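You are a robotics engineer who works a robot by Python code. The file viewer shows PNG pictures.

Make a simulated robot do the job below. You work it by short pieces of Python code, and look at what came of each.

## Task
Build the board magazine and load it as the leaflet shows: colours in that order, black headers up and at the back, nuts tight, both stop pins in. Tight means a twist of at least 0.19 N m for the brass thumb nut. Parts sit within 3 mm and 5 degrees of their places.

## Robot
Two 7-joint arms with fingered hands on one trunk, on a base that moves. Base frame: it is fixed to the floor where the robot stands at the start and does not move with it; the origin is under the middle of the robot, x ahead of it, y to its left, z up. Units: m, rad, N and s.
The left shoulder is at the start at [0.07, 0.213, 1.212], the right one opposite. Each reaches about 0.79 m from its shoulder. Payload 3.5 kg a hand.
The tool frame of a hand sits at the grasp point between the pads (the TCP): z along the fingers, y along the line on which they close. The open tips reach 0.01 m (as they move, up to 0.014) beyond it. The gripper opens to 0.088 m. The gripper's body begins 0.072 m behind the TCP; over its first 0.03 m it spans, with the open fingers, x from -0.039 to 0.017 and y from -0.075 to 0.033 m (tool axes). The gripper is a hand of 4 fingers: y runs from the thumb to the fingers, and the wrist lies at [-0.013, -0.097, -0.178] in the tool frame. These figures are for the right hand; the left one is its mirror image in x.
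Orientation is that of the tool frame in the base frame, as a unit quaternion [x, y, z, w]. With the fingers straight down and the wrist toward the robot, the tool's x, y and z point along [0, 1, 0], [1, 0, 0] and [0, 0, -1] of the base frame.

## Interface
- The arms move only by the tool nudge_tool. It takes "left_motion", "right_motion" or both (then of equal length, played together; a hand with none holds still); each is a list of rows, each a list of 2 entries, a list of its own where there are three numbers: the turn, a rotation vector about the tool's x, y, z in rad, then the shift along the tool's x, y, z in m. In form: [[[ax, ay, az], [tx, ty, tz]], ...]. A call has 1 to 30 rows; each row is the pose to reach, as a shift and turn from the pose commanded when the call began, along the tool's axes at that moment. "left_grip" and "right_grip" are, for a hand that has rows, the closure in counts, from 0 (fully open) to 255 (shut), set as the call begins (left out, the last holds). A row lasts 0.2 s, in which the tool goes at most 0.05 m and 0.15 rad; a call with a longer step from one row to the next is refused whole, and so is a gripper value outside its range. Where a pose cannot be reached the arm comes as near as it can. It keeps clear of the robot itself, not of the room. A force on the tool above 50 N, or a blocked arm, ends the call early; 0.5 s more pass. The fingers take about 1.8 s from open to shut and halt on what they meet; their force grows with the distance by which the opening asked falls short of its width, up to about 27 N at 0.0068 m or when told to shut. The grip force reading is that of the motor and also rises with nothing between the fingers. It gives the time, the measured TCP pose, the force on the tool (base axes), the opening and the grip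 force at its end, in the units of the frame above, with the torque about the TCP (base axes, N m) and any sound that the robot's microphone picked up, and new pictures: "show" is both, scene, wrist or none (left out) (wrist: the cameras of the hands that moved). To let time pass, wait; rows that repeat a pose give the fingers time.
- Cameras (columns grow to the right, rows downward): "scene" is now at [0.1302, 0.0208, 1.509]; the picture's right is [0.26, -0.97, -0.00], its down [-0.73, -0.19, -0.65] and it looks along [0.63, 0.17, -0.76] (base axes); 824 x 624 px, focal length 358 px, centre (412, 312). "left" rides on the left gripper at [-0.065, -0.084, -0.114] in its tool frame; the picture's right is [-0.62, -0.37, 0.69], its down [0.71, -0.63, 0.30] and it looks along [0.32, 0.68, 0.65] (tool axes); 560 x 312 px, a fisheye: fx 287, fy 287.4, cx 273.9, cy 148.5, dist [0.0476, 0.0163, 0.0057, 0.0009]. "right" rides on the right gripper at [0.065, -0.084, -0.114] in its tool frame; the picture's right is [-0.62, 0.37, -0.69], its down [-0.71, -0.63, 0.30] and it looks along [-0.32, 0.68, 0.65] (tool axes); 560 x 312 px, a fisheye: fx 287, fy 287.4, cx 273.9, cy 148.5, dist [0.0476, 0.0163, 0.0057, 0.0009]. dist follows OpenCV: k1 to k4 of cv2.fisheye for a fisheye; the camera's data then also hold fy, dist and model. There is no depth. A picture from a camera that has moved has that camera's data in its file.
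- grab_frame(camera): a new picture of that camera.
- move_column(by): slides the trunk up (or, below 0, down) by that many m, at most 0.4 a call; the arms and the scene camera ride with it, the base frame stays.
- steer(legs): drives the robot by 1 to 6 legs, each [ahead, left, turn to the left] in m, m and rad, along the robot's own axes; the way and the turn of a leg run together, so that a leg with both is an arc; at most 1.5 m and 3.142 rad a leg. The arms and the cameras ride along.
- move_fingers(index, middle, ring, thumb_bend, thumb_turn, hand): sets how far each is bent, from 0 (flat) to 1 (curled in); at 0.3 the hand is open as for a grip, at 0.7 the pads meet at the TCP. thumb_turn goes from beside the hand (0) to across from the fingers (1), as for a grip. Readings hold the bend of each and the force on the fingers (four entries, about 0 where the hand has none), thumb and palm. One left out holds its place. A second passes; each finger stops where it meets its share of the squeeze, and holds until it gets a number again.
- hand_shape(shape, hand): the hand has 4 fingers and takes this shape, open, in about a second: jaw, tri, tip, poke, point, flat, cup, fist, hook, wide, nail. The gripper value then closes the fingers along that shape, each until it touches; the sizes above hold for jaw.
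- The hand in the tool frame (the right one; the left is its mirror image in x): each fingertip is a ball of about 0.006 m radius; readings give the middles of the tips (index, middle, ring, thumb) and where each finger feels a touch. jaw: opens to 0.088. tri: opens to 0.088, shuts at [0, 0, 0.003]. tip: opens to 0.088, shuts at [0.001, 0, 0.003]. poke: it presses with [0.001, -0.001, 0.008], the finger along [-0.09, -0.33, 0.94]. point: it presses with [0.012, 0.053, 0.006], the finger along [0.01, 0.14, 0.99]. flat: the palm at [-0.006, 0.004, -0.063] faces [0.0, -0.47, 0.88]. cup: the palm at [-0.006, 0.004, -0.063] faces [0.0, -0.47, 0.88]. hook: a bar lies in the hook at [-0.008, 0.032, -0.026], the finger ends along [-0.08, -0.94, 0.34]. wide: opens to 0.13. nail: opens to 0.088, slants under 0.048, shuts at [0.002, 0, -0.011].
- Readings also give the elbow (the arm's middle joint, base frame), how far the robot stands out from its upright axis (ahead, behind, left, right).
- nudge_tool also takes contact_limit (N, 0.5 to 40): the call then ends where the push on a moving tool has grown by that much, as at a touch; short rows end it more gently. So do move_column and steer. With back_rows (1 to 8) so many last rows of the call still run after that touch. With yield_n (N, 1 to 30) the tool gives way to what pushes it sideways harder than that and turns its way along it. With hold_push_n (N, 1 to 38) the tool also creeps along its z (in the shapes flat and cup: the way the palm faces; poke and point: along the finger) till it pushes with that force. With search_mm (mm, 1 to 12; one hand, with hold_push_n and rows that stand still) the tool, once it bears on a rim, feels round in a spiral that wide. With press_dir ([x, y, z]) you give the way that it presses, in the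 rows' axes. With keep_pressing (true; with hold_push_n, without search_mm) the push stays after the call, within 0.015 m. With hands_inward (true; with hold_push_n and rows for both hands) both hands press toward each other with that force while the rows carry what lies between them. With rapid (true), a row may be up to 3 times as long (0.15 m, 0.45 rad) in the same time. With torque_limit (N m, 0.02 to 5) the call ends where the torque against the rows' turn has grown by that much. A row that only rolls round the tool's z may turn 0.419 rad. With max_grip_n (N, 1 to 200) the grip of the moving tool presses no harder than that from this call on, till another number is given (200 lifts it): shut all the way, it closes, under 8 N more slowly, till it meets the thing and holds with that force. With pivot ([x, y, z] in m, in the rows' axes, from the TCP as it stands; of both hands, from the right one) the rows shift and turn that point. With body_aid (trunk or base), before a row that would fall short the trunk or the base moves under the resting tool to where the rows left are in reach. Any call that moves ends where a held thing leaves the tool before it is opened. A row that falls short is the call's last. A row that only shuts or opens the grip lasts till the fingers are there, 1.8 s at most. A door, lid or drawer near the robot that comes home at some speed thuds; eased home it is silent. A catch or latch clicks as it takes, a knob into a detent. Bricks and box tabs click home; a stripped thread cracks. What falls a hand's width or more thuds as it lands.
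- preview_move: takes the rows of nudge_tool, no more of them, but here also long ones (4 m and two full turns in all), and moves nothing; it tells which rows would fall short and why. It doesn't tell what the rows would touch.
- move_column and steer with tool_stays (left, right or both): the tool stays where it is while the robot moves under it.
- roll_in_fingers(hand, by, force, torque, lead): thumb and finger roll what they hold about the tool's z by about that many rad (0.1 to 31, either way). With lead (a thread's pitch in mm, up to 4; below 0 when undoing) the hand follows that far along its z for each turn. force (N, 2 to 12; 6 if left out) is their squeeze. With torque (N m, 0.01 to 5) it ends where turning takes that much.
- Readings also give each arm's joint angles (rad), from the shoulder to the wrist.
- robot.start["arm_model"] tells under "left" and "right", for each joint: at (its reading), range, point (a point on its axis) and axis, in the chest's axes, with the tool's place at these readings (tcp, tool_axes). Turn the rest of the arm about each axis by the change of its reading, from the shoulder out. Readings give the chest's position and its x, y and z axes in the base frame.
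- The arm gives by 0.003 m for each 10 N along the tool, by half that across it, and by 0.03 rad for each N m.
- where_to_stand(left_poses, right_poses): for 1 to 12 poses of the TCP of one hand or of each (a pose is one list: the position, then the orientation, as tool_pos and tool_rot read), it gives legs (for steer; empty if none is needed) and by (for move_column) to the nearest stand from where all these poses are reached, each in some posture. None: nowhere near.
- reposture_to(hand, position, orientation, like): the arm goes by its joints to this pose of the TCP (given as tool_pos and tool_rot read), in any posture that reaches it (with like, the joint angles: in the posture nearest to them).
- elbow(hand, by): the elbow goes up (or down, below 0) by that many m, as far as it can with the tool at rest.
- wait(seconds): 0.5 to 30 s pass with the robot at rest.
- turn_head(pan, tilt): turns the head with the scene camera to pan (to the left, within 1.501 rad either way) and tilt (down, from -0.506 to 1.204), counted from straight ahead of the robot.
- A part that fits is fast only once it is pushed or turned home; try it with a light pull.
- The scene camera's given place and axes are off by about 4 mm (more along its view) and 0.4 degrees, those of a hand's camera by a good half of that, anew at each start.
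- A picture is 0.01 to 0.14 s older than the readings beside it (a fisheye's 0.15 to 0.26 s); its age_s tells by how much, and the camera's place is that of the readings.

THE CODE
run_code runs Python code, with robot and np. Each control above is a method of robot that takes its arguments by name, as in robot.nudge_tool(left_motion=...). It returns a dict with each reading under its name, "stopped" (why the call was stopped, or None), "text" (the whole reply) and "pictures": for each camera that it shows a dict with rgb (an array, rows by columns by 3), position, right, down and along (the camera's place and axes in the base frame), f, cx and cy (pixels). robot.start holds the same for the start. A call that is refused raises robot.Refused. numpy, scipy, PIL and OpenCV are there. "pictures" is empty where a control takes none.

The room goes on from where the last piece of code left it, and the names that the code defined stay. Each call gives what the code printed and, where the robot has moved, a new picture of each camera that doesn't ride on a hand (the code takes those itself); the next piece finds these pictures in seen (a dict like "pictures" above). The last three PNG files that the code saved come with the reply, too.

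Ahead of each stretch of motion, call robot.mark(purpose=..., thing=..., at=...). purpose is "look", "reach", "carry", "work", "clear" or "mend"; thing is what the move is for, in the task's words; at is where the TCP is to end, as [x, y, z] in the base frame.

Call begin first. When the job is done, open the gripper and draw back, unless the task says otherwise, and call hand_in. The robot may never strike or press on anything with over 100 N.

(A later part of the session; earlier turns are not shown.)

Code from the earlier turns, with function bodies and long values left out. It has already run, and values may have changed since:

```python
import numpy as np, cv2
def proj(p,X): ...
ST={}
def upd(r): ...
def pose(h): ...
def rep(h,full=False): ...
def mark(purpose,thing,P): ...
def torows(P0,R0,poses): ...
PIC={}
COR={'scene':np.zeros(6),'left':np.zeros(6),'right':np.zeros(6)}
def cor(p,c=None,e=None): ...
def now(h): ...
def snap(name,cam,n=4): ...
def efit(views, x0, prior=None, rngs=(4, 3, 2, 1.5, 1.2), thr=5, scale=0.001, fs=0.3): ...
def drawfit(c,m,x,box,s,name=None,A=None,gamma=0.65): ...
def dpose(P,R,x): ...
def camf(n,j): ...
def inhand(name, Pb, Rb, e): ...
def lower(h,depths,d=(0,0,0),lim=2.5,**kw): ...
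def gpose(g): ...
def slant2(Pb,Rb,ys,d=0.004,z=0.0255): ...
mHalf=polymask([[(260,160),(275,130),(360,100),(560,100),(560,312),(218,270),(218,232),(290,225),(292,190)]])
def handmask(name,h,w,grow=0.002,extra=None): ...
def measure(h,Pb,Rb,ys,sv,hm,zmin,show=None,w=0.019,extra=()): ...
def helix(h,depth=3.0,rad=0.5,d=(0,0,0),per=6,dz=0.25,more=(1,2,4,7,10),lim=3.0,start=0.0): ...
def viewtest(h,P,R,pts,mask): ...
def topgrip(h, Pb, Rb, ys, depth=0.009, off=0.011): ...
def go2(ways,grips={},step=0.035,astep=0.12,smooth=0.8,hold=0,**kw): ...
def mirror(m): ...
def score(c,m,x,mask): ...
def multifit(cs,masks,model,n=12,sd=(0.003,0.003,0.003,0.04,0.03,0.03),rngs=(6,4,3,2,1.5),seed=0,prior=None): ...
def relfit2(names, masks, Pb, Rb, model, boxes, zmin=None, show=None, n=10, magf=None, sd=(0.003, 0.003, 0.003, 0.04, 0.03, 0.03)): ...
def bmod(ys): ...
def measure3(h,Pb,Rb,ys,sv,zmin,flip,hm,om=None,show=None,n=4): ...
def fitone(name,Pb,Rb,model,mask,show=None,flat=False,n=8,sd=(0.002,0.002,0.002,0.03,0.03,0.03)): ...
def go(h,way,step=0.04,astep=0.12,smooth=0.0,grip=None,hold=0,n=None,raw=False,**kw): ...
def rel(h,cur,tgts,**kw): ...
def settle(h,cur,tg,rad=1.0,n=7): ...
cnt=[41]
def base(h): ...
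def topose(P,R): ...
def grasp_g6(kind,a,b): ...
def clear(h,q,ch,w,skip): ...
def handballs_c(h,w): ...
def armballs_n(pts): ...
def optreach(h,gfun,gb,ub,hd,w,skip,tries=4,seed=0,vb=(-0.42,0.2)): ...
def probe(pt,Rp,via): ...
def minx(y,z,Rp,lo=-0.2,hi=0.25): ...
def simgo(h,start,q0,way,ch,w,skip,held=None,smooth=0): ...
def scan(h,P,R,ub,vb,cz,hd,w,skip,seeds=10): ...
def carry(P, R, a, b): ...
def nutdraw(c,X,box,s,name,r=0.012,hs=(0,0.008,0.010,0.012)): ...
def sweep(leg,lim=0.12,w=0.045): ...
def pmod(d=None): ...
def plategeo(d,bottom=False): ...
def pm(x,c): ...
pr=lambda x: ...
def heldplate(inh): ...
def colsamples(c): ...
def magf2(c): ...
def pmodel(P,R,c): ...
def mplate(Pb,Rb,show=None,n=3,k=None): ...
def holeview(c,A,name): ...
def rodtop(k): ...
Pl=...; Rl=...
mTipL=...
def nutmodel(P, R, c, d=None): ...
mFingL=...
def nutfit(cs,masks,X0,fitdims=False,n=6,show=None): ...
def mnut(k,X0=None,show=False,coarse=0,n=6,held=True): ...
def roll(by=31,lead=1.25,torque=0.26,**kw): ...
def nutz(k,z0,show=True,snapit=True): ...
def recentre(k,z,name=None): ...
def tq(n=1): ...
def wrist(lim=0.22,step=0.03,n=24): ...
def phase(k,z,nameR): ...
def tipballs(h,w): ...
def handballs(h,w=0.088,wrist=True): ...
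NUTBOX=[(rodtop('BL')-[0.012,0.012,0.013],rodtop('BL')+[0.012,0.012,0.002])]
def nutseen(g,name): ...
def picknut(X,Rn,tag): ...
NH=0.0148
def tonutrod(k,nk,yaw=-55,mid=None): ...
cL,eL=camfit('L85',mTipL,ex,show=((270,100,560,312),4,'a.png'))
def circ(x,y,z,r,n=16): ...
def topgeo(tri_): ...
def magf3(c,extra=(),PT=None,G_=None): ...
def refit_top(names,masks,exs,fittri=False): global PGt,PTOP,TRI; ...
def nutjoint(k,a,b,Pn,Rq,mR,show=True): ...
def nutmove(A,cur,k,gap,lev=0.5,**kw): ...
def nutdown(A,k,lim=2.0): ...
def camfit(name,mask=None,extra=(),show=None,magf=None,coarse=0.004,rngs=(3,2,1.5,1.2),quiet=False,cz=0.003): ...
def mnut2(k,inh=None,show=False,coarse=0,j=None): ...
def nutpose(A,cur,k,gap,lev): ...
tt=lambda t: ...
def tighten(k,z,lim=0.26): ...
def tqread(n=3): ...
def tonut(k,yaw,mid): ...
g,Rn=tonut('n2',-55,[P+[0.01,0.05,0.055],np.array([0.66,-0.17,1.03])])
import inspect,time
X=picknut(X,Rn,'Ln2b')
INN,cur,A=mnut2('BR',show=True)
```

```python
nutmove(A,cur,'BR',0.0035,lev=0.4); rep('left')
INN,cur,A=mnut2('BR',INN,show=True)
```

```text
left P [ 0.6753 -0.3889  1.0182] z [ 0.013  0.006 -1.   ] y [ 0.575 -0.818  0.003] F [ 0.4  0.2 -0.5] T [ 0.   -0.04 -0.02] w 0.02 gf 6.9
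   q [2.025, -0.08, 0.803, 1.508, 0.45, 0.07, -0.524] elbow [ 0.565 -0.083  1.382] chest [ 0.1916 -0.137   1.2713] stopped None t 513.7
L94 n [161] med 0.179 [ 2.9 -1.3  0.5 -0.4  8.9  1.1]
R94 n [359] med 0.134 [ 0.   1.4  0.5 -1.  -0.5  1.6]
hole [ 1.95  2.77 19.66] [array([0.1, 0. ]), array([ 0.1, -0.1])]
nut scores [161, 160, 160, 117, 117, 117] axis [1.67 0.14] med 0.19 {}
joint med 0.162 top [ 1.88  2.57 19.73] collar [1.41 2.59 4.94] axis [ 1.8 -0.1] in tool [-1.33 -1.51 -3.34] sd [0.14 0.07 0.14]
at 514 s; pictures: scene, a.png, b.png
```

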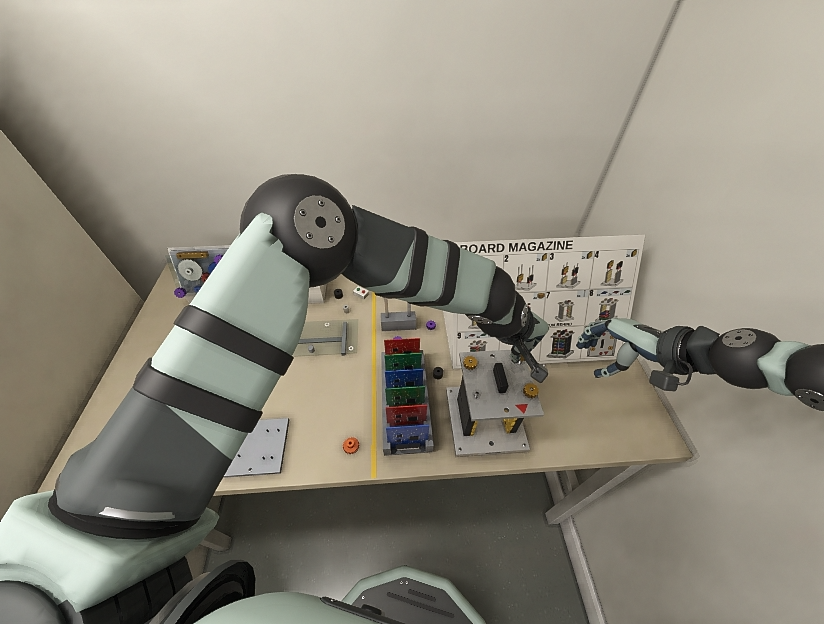

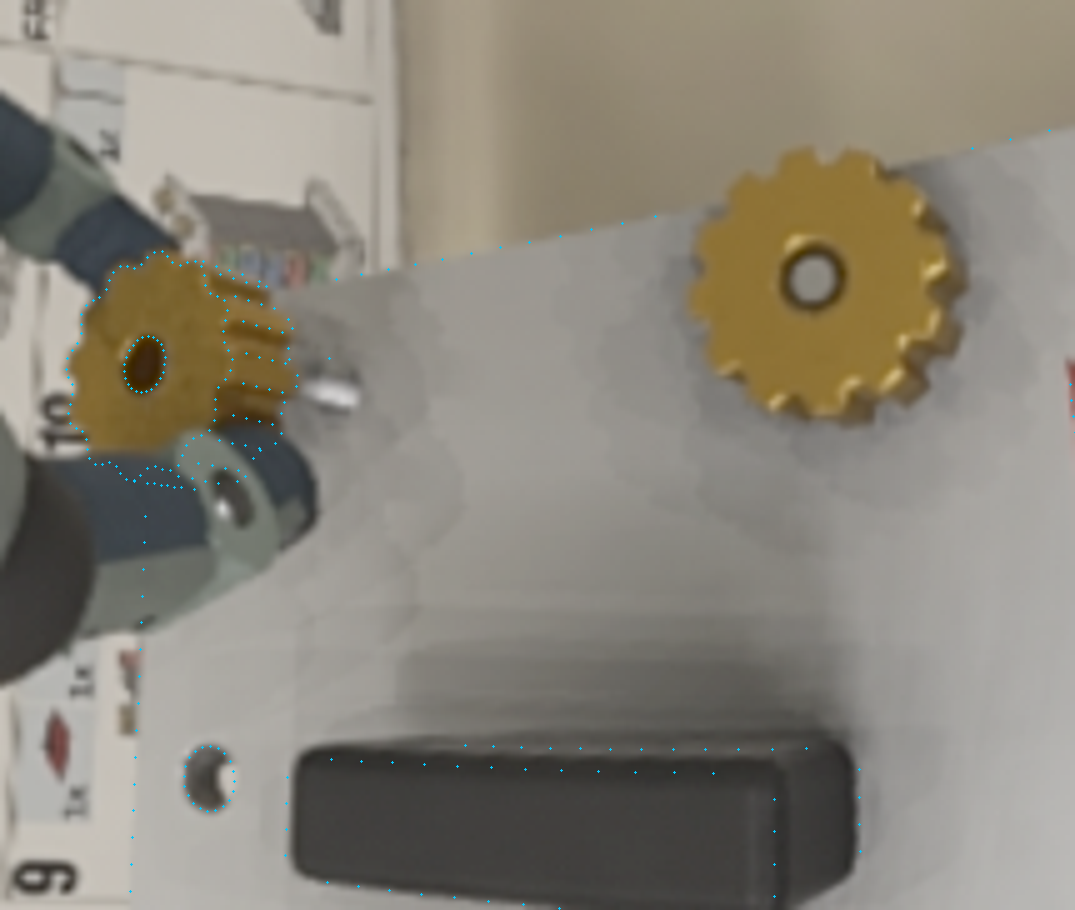

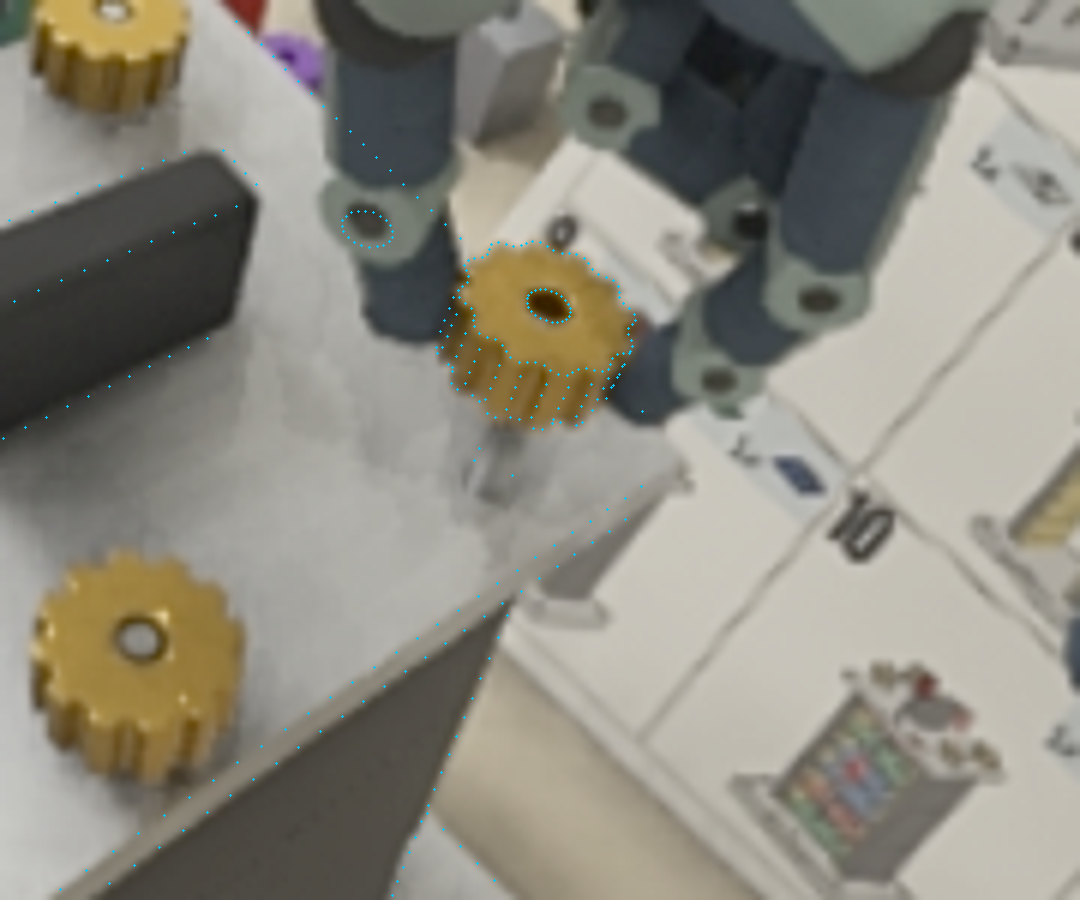

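```python
nutmove(A,cur,'BR',0.0028,lev=0.0); rep('left')
INN,cur,A=mnut2('BR',INN,show=False)
```

```text
left P [ 0.6746 -0.3912  1.0165] z [ 0.013  0.006 -1.   ] y [ 0.575 -0.818  0.003] F [ 1.2 -0.2 -0.4] T [ 0.01 -0.04  0.  ] w 0.02 gf 7.3
   q [2.019, -0.089, 0.803, 1.501, 0.452, 0.07, -0.522] elbow [ 0.562 -0.086  1.379] chest [ 0.1918 -0.137   1.2713] stopped None t 514.4
L95 n [172] med 0.165 [2.9 1.2 0.8 0.9 4.2 1.7]
R95 n [362] med 0.134 [ 0.   1.3  0.5 -0.8 -0.6  1.6]
hole [ 0.94  2.61 18.33] [array([0.2, 0. ]), array([ 0.1, -0.1])]
nut scores [152, 152, 151, 111, 110, 108] axis [1.23 0.15] med 0.22 {}
joint med 0.166 top [ 0.76  2.39 18.51] collar [0.39 2.42 3.71] axis [ 1.4 -0.1] in tool [-1.29 -1.47 -3.28] sd [0.14 0.07 0.14]
at 514 s; pictures: scene
```

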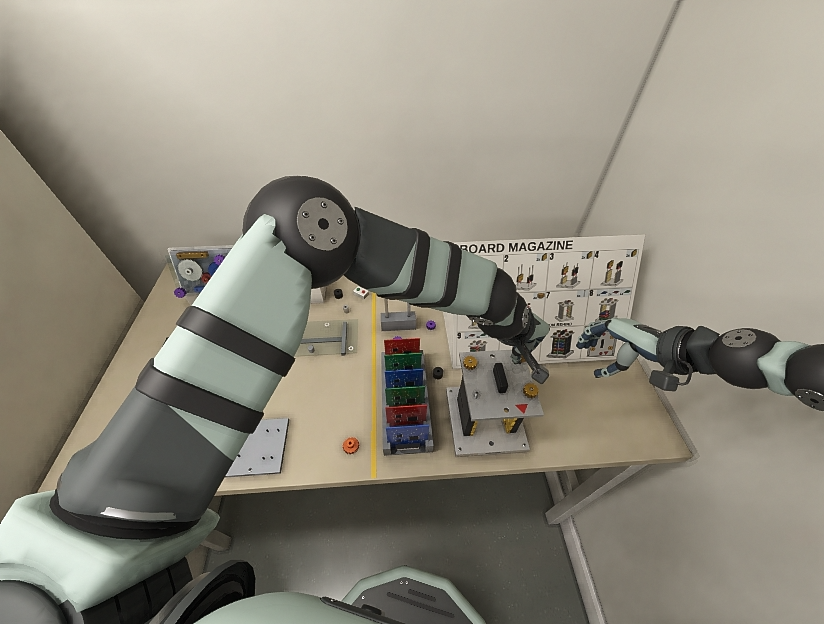

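```python
nutmove(A,cur,'BR',0.0026,lev=0.0); rep('left')
INN,cur,A=mnut2('BR',INN,show=False)
```

```text
left P [ 0.6744 -0.3943  1.0133] z [ 0.013  0.006 -1.   ] y [ 0.575 -0.818  0.003] F [ 0.  -0.8 -0.3] T [-0.01  0.01  0.  ] w 0.02 gf 6.9
   q [2.011, -0.098, 0.803, 1.487, 0.452, 0.068, -0.522] elbow [ 0.563 -0.092  1.378] chest [ 0.1918 -0.137   1.2713] stopped None t 514.9
L96 n [173] med 0.24 [  1.2   3.9   2.8 -17.6   0.8   6.4]
R96 n [360] med 0.143 [-0.2  1.3  0.5 -0.7 -0.8  1.8]
hole [ 1.89  1.88 16.25] [array([1.1, 0.1]), array([ 0.5, -0.5])]
nut scores [103, 102, 102, 102, 86, 85] axis [-4.03  1.3 ] med 0.32 {}
joint med 0.166 top [ 0.33  1.09 17.23] collar [0.1  0.93 2.43] axis [0.9 0.6] in tool [-1.12 -1.17 -2.83] sd [0.16 0.08 0.15]
at 515 s; pictures: scene
```

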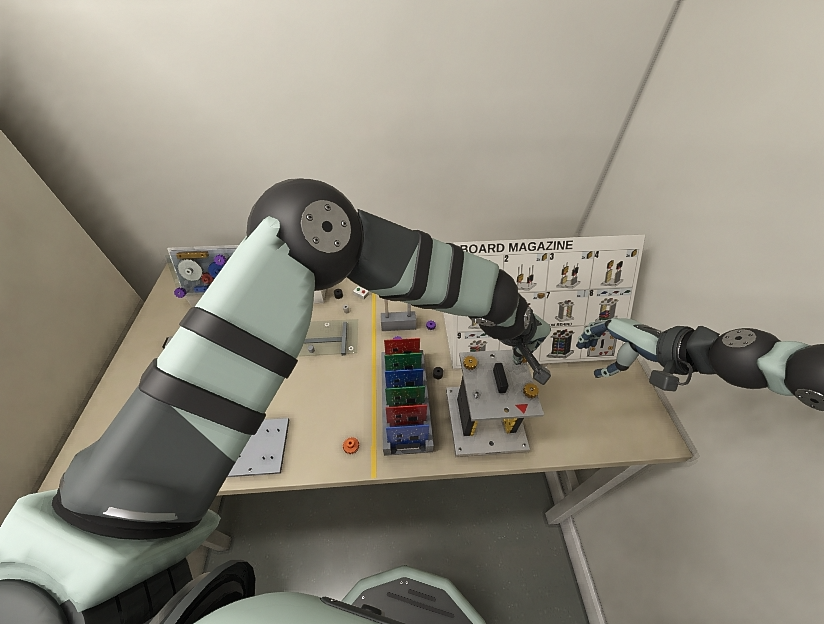

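```python
INN,cur,A=mnut2('BR',INN,show=True,coarse=1)
```

```text
Traceback (most recent call last):
  File "code186", line 1, in <module>
    INN,cur,A=mnut2('BR',INN,show=True,coarse=1)
              ~~~~~^^^^^^^^^^^^^^^^^^^^^^^^^^^^^
  File "code169", line 20, in mnut2
    cL,eL=camfit(a,mTipL,ex,coarse=coarse); cR,eR=camfit(b,mR,ex,coarse=coarse)
          ~~~~~~^^^^^^^^^^^^^^^^^^^^^^^^^^
  File "code169", line 9, in camfit
    uv=proj(c0,X-[du,dv,dz]); cand.append((ndi.map_coordinates(g,[uv[:,1],uv[:,0]],order=1).sum(),du,dv,dz))
<run_path>.BrokenOff: this piece has run for an hour
at 515 s; pictures: none, as the robot has not moved
```

```python
INN,cur,A=mnut2('BR',INN,show=True)
```

```text
L98 n [176] med 0.253 [  1.2   4.    2.8 -18.2   0.8   5.9]
R98 n [363] med 0.139 [-0.2  1.3  0.5 -0.7 -0.7  1.7]
hole [ 1.87  1.86 16.27] [array([1.1, 0.1]), array([ 0.5, -0.5])]
nut scores [103, 102, 102, 101, 86, 85] axis [0.59 0.58] med 0.27 {}
joint med 0.175 top [ 1.    1.17 16.72] collar [-0.04  0.69  1.97] axis [4.  1.9] in tool [-0.68 -0.64 -1.98] sd [0.17 0.08 0.16]
at 515 s; pictures: a.png, b.png
```

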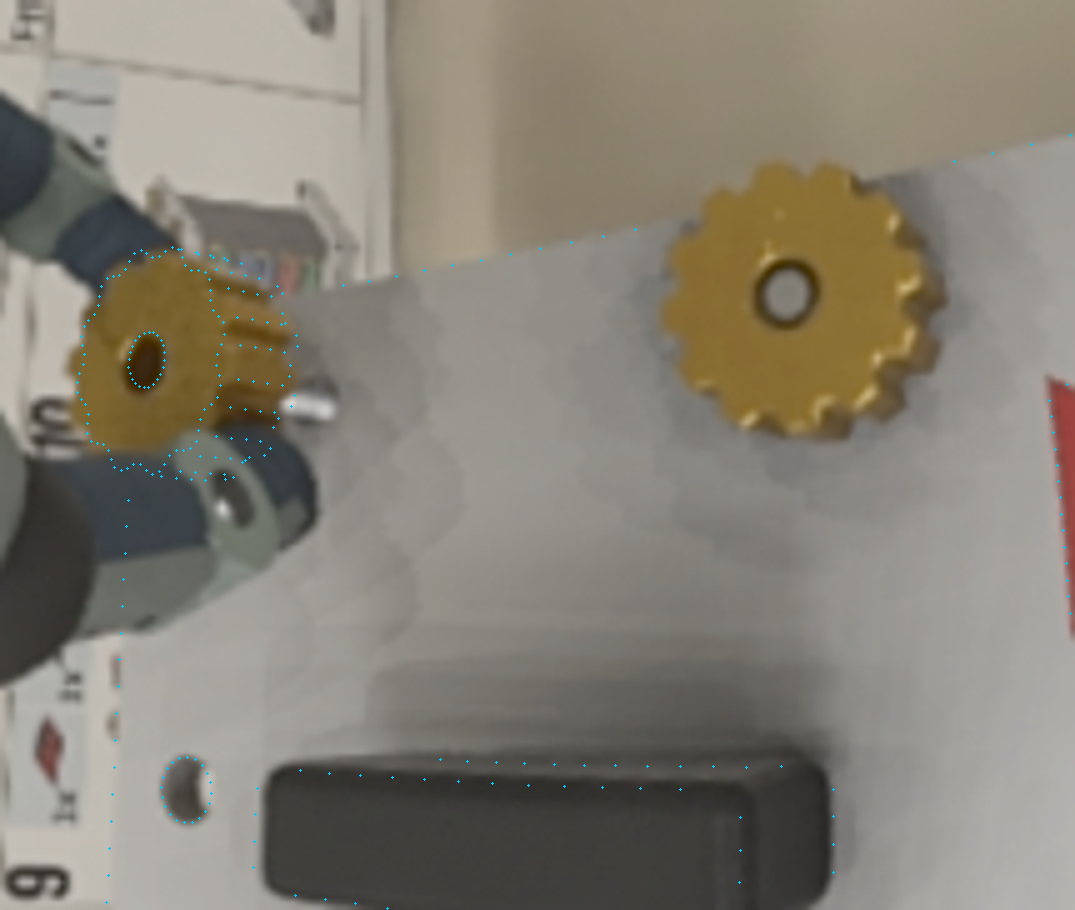

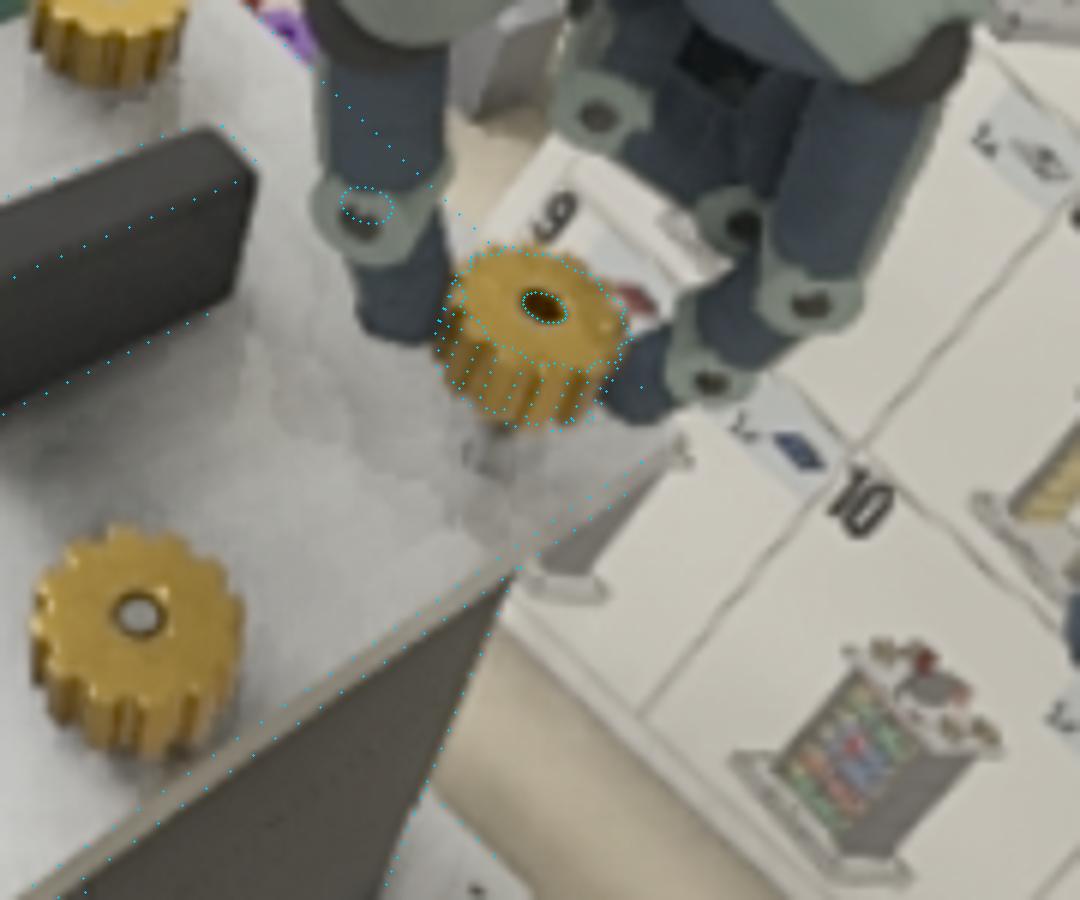

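```python
INN95,cur95,A95=mnut2('BR',None,j=95)
```

```text
L95 n [172] med 0.165 [2.9 1.2 0.8 0.9 4.2 1.7]
R95 n [361] med 0.135 [ 0.   1.3  0.5 -0.8 -0.6  1.6]
hole [ 0.94  2.61 18.33] [array([0.2, 0. ]), array([ 0.1, -0.1])]
nut scores [152, 152, 151, 111, 110, 108] axis [1.23 0.15] med 0.22 {}
joint med 0.166 top [ 0.76  2.39 18.51] collar [0.39 2.42 3.71] axis [ 1.4 -0.1] in tool [-1.29 -1.47 -3.28] sd [0.14 0.07 0.14]
at 515 s; pictures: none, as the robot has not moved
```

```python
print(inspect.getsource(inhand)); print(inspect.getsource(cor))
def nutjoint2(k,j,Pn,Rq,eL,show=True):
    a,b='L%d'%j,'R%d'%j; mR=mHalf|handmask(b,'left',0.025,grow=0.003)
    T=rodtop(k); ex=[(Pn-[0.012,0.012,0.015],Pn+[0.012,0.012,0.001])]+NUTBOX; e0=[eL,camfit(b,mR,ex,quiet=True)[1]]
    cams=[(lambda x,j=j,q=q: cor(PIC[q],COR[PIC[q]['cam']],x[6+6*j:12+6*j])) for j,q in enumerate((a,b))]
    nm=lambda x,c: nutmodel(*dpose(Pn,Rq,x),c); mg=lambda x,c: magf3(c,ex); x0=np.r_[np.zeros(6),np.concatenate(e0)]; sd=np.r_[[0.002]*3,0.02,0.02,0.03,[.002,.002,.002,.002,.002,.002]*2]
    x,info=efit([(cams[0],mg,mTipL,1),(cams[1],mg,mR,1),(cams[0],nm,mFingL,1),(cams[1],nm,None,1)],x0,prior=lambda x:(x-x0)/sd,rngs=(2.5,2,1.5,1.2,1.0),thr=3)
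    Pn,Rq=dpose(Pn,Rq,x); inh,cur=inhand(a,Pn,Rq,x[6:12])
    print('joint med',round(info['med'],3),'top',((Pn-T)*1000).round(2),'collar',((Pn-Rq[:,2]*NH-T)*1000).round(2),'axis',np.degrees(Rq[:2,2]).round(1),'in tool',(inh[0]*1000).round(2),'e',(x[6:12]*1000).round(1))
    if show:
        both=lambda x,c:tuple(np.concatenate(q) for q in zip(mg(x,c),nm(x,c))); u,v=proj(cams[1](x),Pn)
        drawfit(cams[0](x),both,x,(255,130,470,312),5,'a.png'); drawfit(cams[1](x),both,x,(max(0,int(u)-90),max(0,int(v)-50),int(u)+90,int(v)+100),6,'b.png')
    return inh,cur,(Pn,Rq)
Pl,Rl=PIC['L98']['tool']; Pn0=rodtop('BR')+np.array([0.3,1.0,17.2])*1e-3
eL=np.r_[Pn0-(Pl+Rl@INN95[0]),0,0.004,0]; print(eL)
INN,cur,A=nutjoint2('BR',98,Pn0,A95[1],eL)
```

```text
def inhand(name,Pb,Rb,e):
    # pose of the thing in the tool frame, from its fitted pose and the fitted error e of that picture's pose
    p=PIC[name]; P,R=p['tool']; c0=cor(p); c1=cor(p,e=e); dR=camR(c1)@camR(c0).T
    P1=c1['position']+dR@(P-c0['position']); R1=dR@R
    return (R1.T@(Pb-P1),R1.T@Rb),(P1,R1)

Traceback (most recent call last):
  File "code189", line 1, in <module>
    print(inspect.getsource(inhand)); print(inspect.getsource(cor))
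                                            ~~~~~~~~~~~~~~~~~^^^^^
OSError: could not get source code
at 515 s; pictures: none, as the robot has not moved
```

```python
def nutjoint2(k,j,Pn,Rq,eL,show=True):
    a,b='L%d'%j,'R%d'%j; mR=mHalf|handmask(b,'left',0.025,grow=0.003)
    T=rodtop(k); ex=[(Pn-[0.012,0.012,0.015],Pn+[0.012,0.012,0.001])]+NUTBOX; e0=[eL,camfit(b,mR,ex,quiet=True)[1]]
    cams=[(lambda x,j=j,q=q: cor(PIC[q],COR[PIC[q]['cam']],x[6+6*j:12+6*j])) for j,q in enumerate((a,b))]
    nm=lambda x,c: nutmodel(*dpose(Pn,Rq,x),c); mg=lambda x,c: magf3(c,ex); x0=np.r_[np.zeros(6),np.concatenate(e0)]; sd=np.r_[[0.002]*3,0.02,0.02,0.03,[.002,.002,.002,.002,.002,.002]*2]
    x,info=efit([(cams[0],mg,mTipL,1),(cams[1],mg,mR,1),(cams[0],nm,mFingL,1),(cams[1],nm,None,1)],x0,prior=lambda x:(x-x0)/sd,rngs=(2.5,2,1.5,1.2,1.0),thr=3)
    Pn,Rq=dpose(Pn,Rq,x); inh,cur=inhand(a,Pn,Rq,x[6:12])
    print('joint med',round(info['med'],3),'top',((Pn-T)*1000).round(2),'collar',((Pn-Rq[:,2]*NH-T)*1000).round(2),'axis',np.degrees(Rq[:2,2]).round(1),'in tool',(inh[0]*1000).round(2),'e',(x[6:12]*1000).round(1))
    if show:
        both=lambda x,c:tuple(np.concatenate(q) for q in zip(mg(x,c),nm(x,c))); u,v=proj(cams[1](x),Pn)
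        drawfit(cams[0](x),both,x,(255,130,470,312),5,'a.png'); drawfit(cams[1](x),both,x,(max(0,int(u)-90),max(0,int(v)-50),int(u)+90,int(v)+100),6,'b.png')
    return inh,cur,(Pn,Rq)
Pl,Rl=PIC['L98']['tool']; Pn0=rodtop('BR')+np.array([0.3,1.0,17.2])*1e-3
eL=np.r_[Pn0-(Pl+Rl@INN95[0]),0,0.004,0]; print(eL)
INN,cur,A=nutjoint2('BR',98,Pn0,A95[1],eL)
```

```text
[0.0017 0.0012 0.0013 0.     0.004  0.    ]
joint med 0.166 top [ 0.11  0.98 17.36] collar [-0.24  0.99  2.57] axis [ 1.3 -0.1] in tool [-1.24 -1.42 -3.17] e [ 1.7  1.2  1.8  0.7  2.6 -0.8]
at 515 s; pictures: a.png, b.png
```

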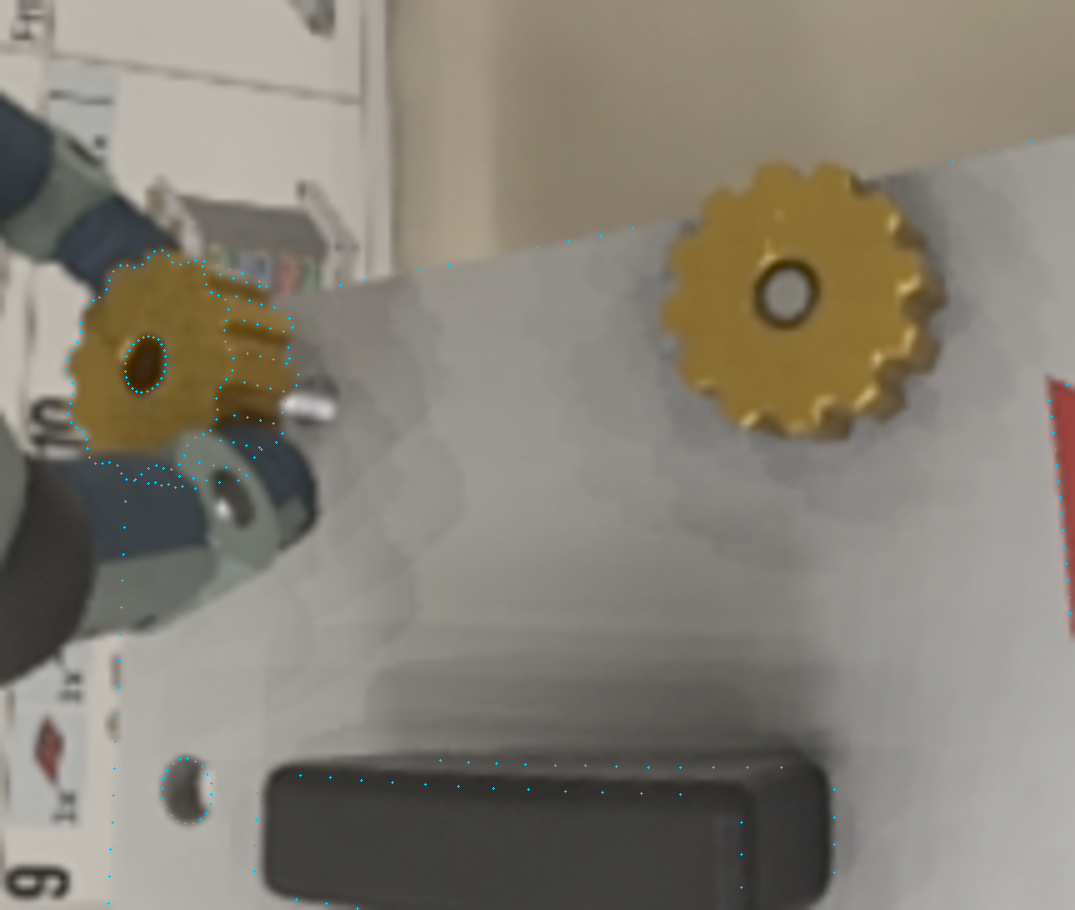

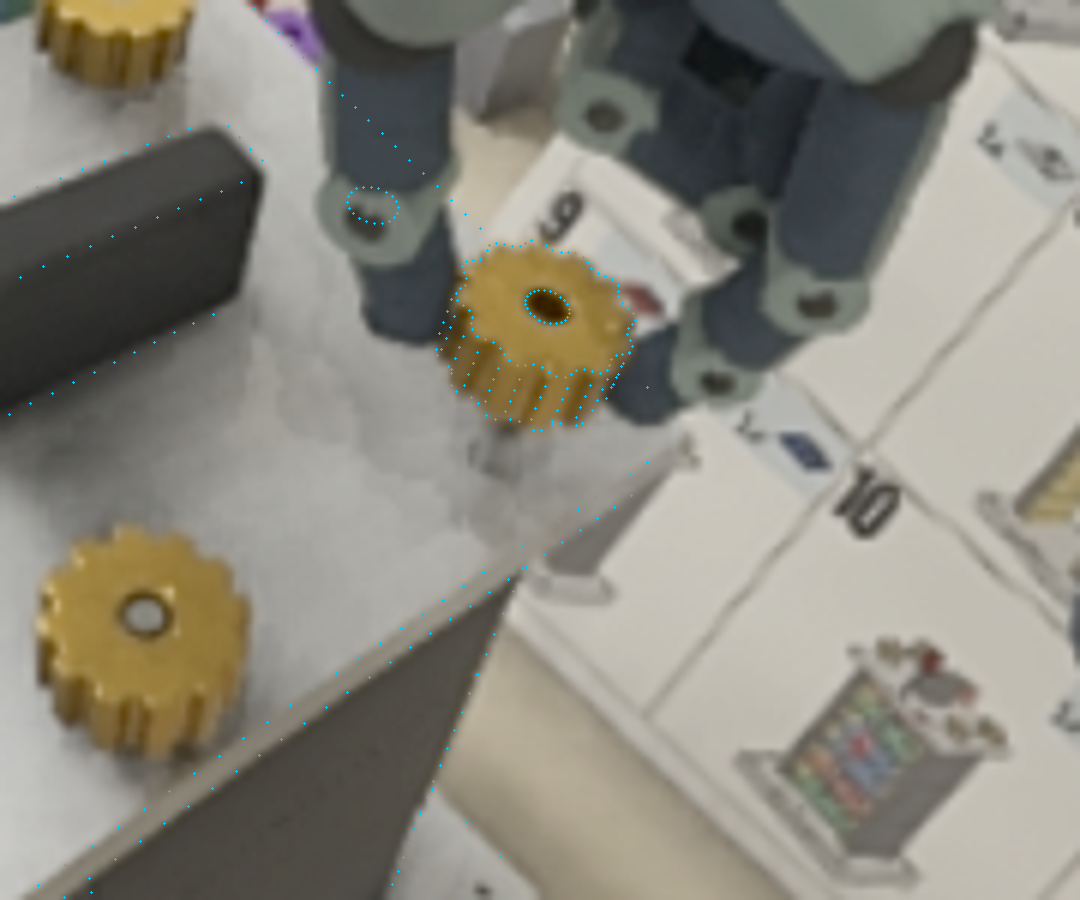

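```python
d=lower('left',[0.0,0.2,0.6,1.2,2,3,4.2,5.6,7,8.5,10,11.3,12.6],d=(0,-0.0013,0),lim=2)
print(ST['left_finger forces'],ST.get('left_touch'))
cnt[0]+=1; j=cnt[0]; now('left'); now('right'); snap('L%d'%j,'left',6); snap('R%d'%j,'right',6)
Pn0=rodtop('BR')+np.array([0,0,17.36e-3+d[2]]); Pl,Rl=PIC['L%d'%j]['tool']; eL=np.r_[Pn0-(Pl+Rl@INN[0]),0,0.003,0]
INN2,cur,A2=nutjoint2('BR',j,Pn0,A[1],eL)
```

```text
left P [ 0.6722 -0.394   1.0135] z [ 0.013  0.006 -1.   ] y [ 0.573 -0.819  0.003] F [-0.6 -0.5 -0.2] T [-0.   -0.01  0.02] w 0.0207 gf 6.9
   q [2.012, -0.101, 0.803, 1.487, 0.454, 0.068, -0.518] elbow [ 0.562 -0.09   1.381] chest [ 0.1918 -0.137   1.2712] stopped stopped in row 6 (left hand): the force on the tool changed by as much as was asked; the commanded pose now lies on the row's line, as far along as the tool got t 516.7
moved [-2.1663 -2.2415  1.1387]
[6.7, 0.0, 0.0, 0.1, 6.3, 0.0] [[0.0002, 0.0122, 0.0036], None, None, [-0.0004, -0.0118, 0.0026]]
joint med 0.157 top [-2.4  -1.13 20.91] collar [-2.25 -0.79  6.12] axis [-0.6 -1.3] in tool [-2.11 -1.95 -4.38] e [ 2.7  1.8  3.3 -1.6  5.2 -1.6]
at 517 s; pictures: scene, a.png, b.png
```

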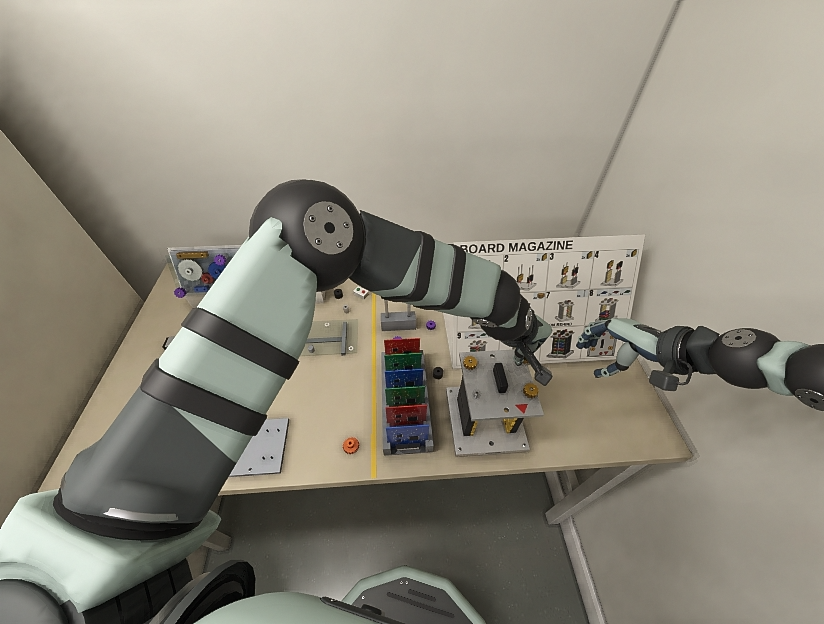

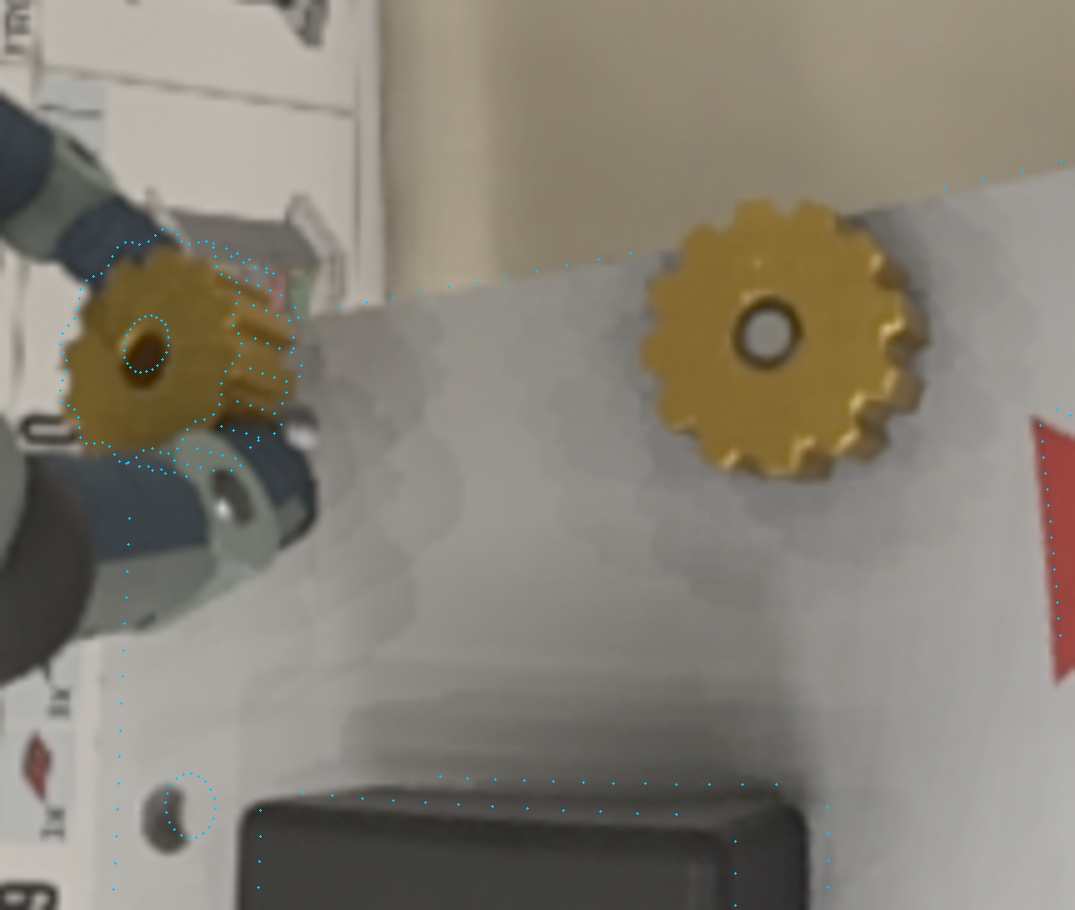

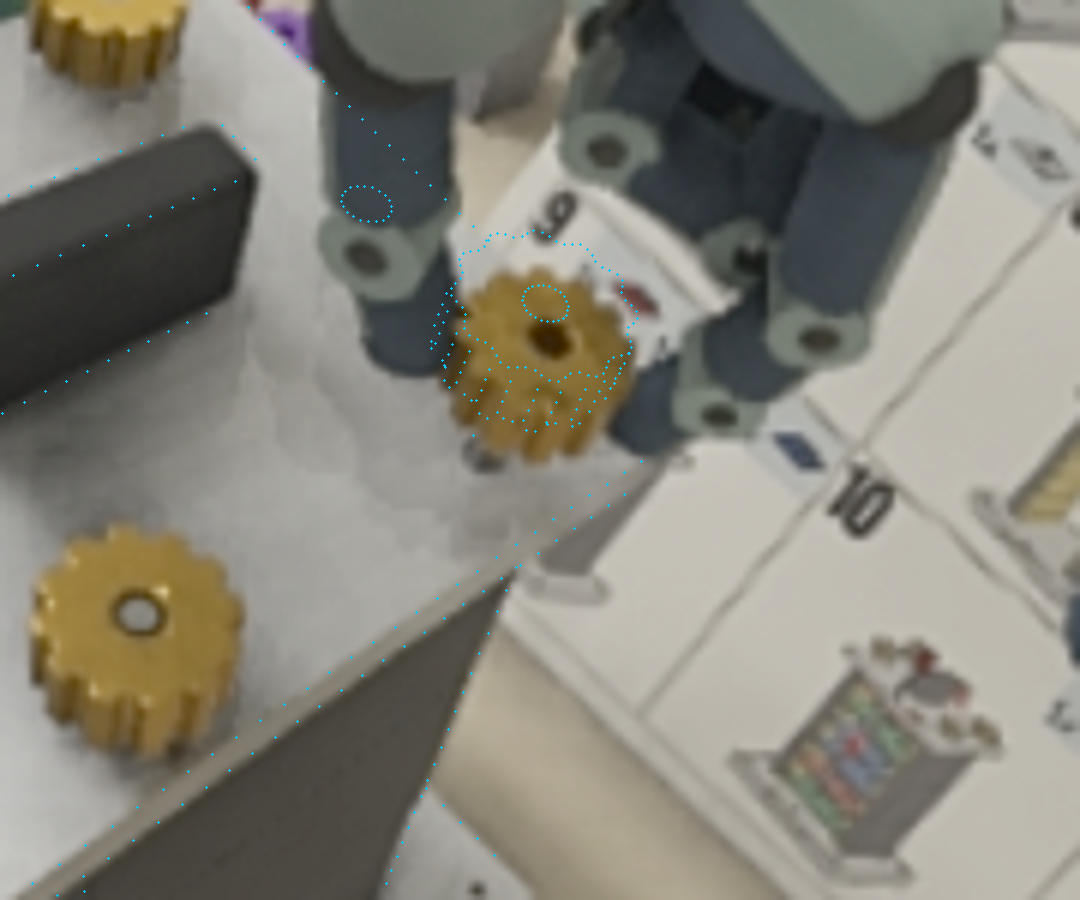

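```python
INN,cur,A=mnut2('BR',INN,show=True,j=j)
```

```text
L99 n [161] med 0.165 [ 2.5 -0.3 -0.9 -0.7  4.9  0.1]
R99 n [357] med 0.129 [-0.3  1.1  0.5 -0.6 -1.   1.7]
hole [-1.63 -3.1  15.66] [array([0., 0.]), array([ 0., -0.])]
nut scores [151, 150, 146, 128, 106, 106] axis [-2.89 -3.77] med 0.2 {}
joint med 0.161 top [-1.96 -3.24 15.92] collar [-1.19 -2.19  1.18] axis [-3.  -4.1] in tool [-1.83 -1.46 -3.7 ] sd [0.14 0.07 0.14]
at 517 s; pictures: a.png, b.png
```

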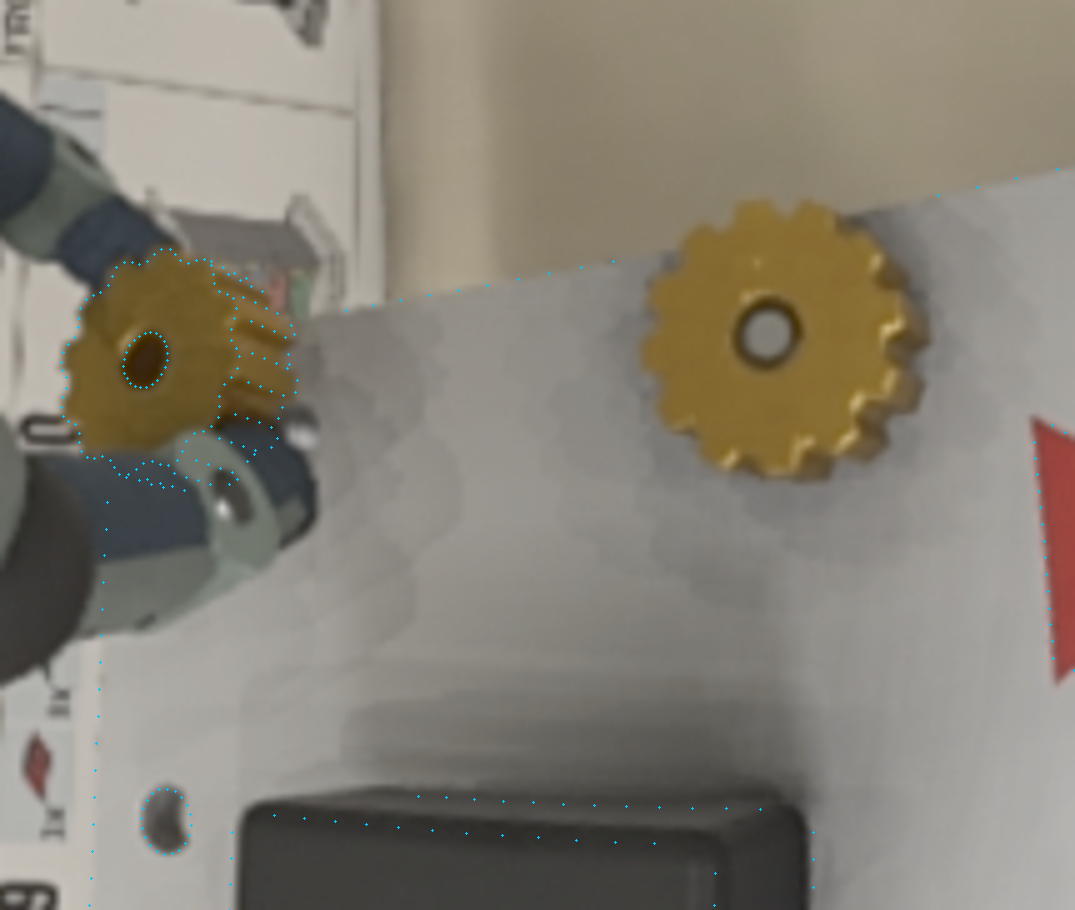

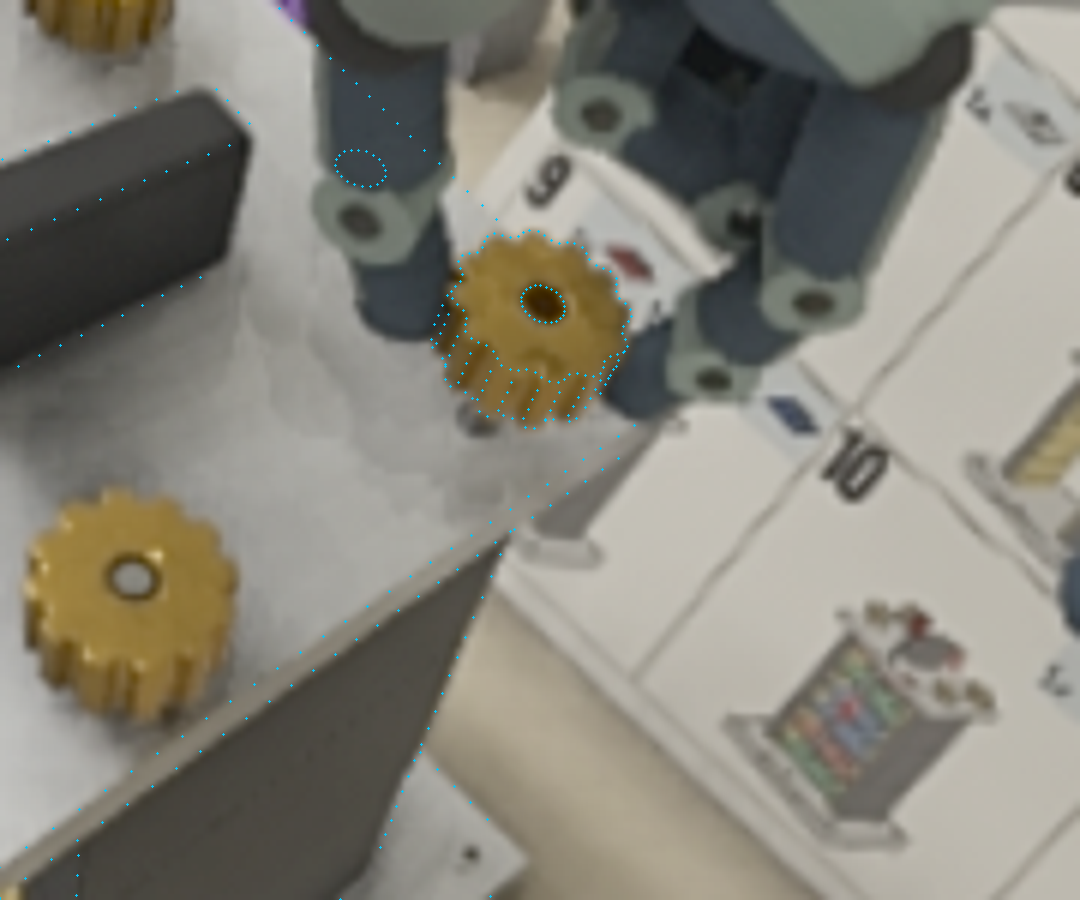

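```python
mark('mend','brass nut',rodtop('BR')+[0,0,0.013])
P,R=pose('left')
ps=[(P+np.array(d)*1e-3,R) for d in [(0.3,0.5,1.2),(1.0,1.6,1.6),(1.5,2.4,1.4),(1.5,2.4,1.2),(1.5,2.4,1.2)]]
upd(robot.nudge_tool(left_motion=torows(P,R,ps))); rep('left')
INN,cur,A=mnut2('BR',INN,show=False)
```

```text
left P [ 0.6733 -0.392   1.0148] z [ 0.013  0.006 -1.   ] y [ 0.573 -0.819  0.003] F [-0.4  0.3 -0.9] T [-0.   -0.03  0.01] w 0.0198 gf 7.0
   q [2.018, -0.093, 0.803, 1.499, 0.45, 0.072, -0.52] elbow [ 0.565 -0.086  1.381] chest [ 0.1918 -0.137   1.2713] stopped None t 517.8
L100 n [168] med 0.131 [ 2.3 -0.8  0.2 -0.6  4.   0. ]
R100 n [352] med 0.133 [-0.   1.3  0.5 -1.  -0.7  2.1]
hole [-1.62  0.4  16.91] [array([0.1, 0. ]), array([ 0., -0.])]
nut scores [157, 157, 157, 113, 113, 112] axis [0.92 1.15] med 0.23 {}
joint med 0.154 top [-1.9   0.24 17.09] collar [-2.17  0.14  2.29] axis [1.  0.4] in tool [-1.74 -2.31 -3.48] sd [0.14 0.07 0.14]
at 518 s; pictures: scene
```

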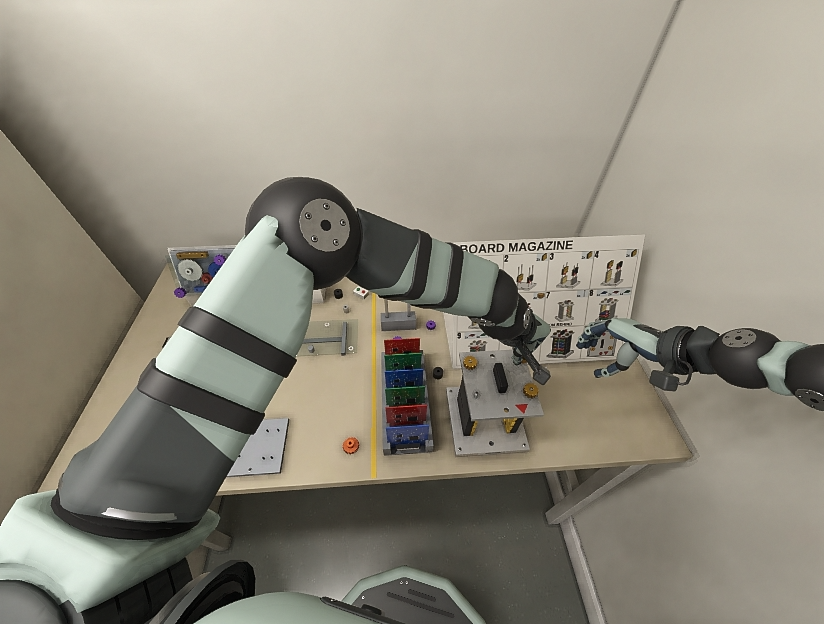

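```python
P,R=pose('left')
ps=[(P+np.array(d)*1e-3,R) for d in [(1.2,0,0),(1.8,0,-0.1),(1.8,0,-0.1),(1.8,0,-0.1)]]
upd(robot.nudge_tool(left_motion=torows(P,R,ps))); rep('left')
INN,cur,A=mnut2('BR',INN,show=False)
```

```text
left P [ 0.6769 -0.3918  1.0158] z [ 0.011  0.006 -1.   ] y [ 0.573 -0.819  0.002] F [ 0.2  0.2 -0.2] T [-0.02 -0.02 -0.03] w 0.0194 gf 7.1
   q [2.014, -0.094, 0.799, 1.484, 0.449, 0.061, -0.525] elbow [ 0.564 -0.086  1.378] chest [ 0.1919 -0.137   1.2713] stopped None t 518.7
L101 n [159] med 0.136 [ 2.4  0.4 -0.3 -1.1  2.9 -1. ]
R101 n [362] med 0.138 [-0.2  1.   0.5 -0.6 -0.9  1.8]
hole [ 2.11  0.5  17.06] [array([0.3, 0. ]), array([ 0.1, -0.1])]
nut scores [153, 153, 152, 113, 113, 111] axis [-1.39  1.36] med 0.24 {}
joint med 0.154 top [ 1.89  0.27 17.22] collar [2.13 0.03 2.42] axis [-0.9  0.9] in tool [-1.12 -2.21 -3.08] sd [0.15 0.08 0.15]
at 519 s; pictures: scene
```

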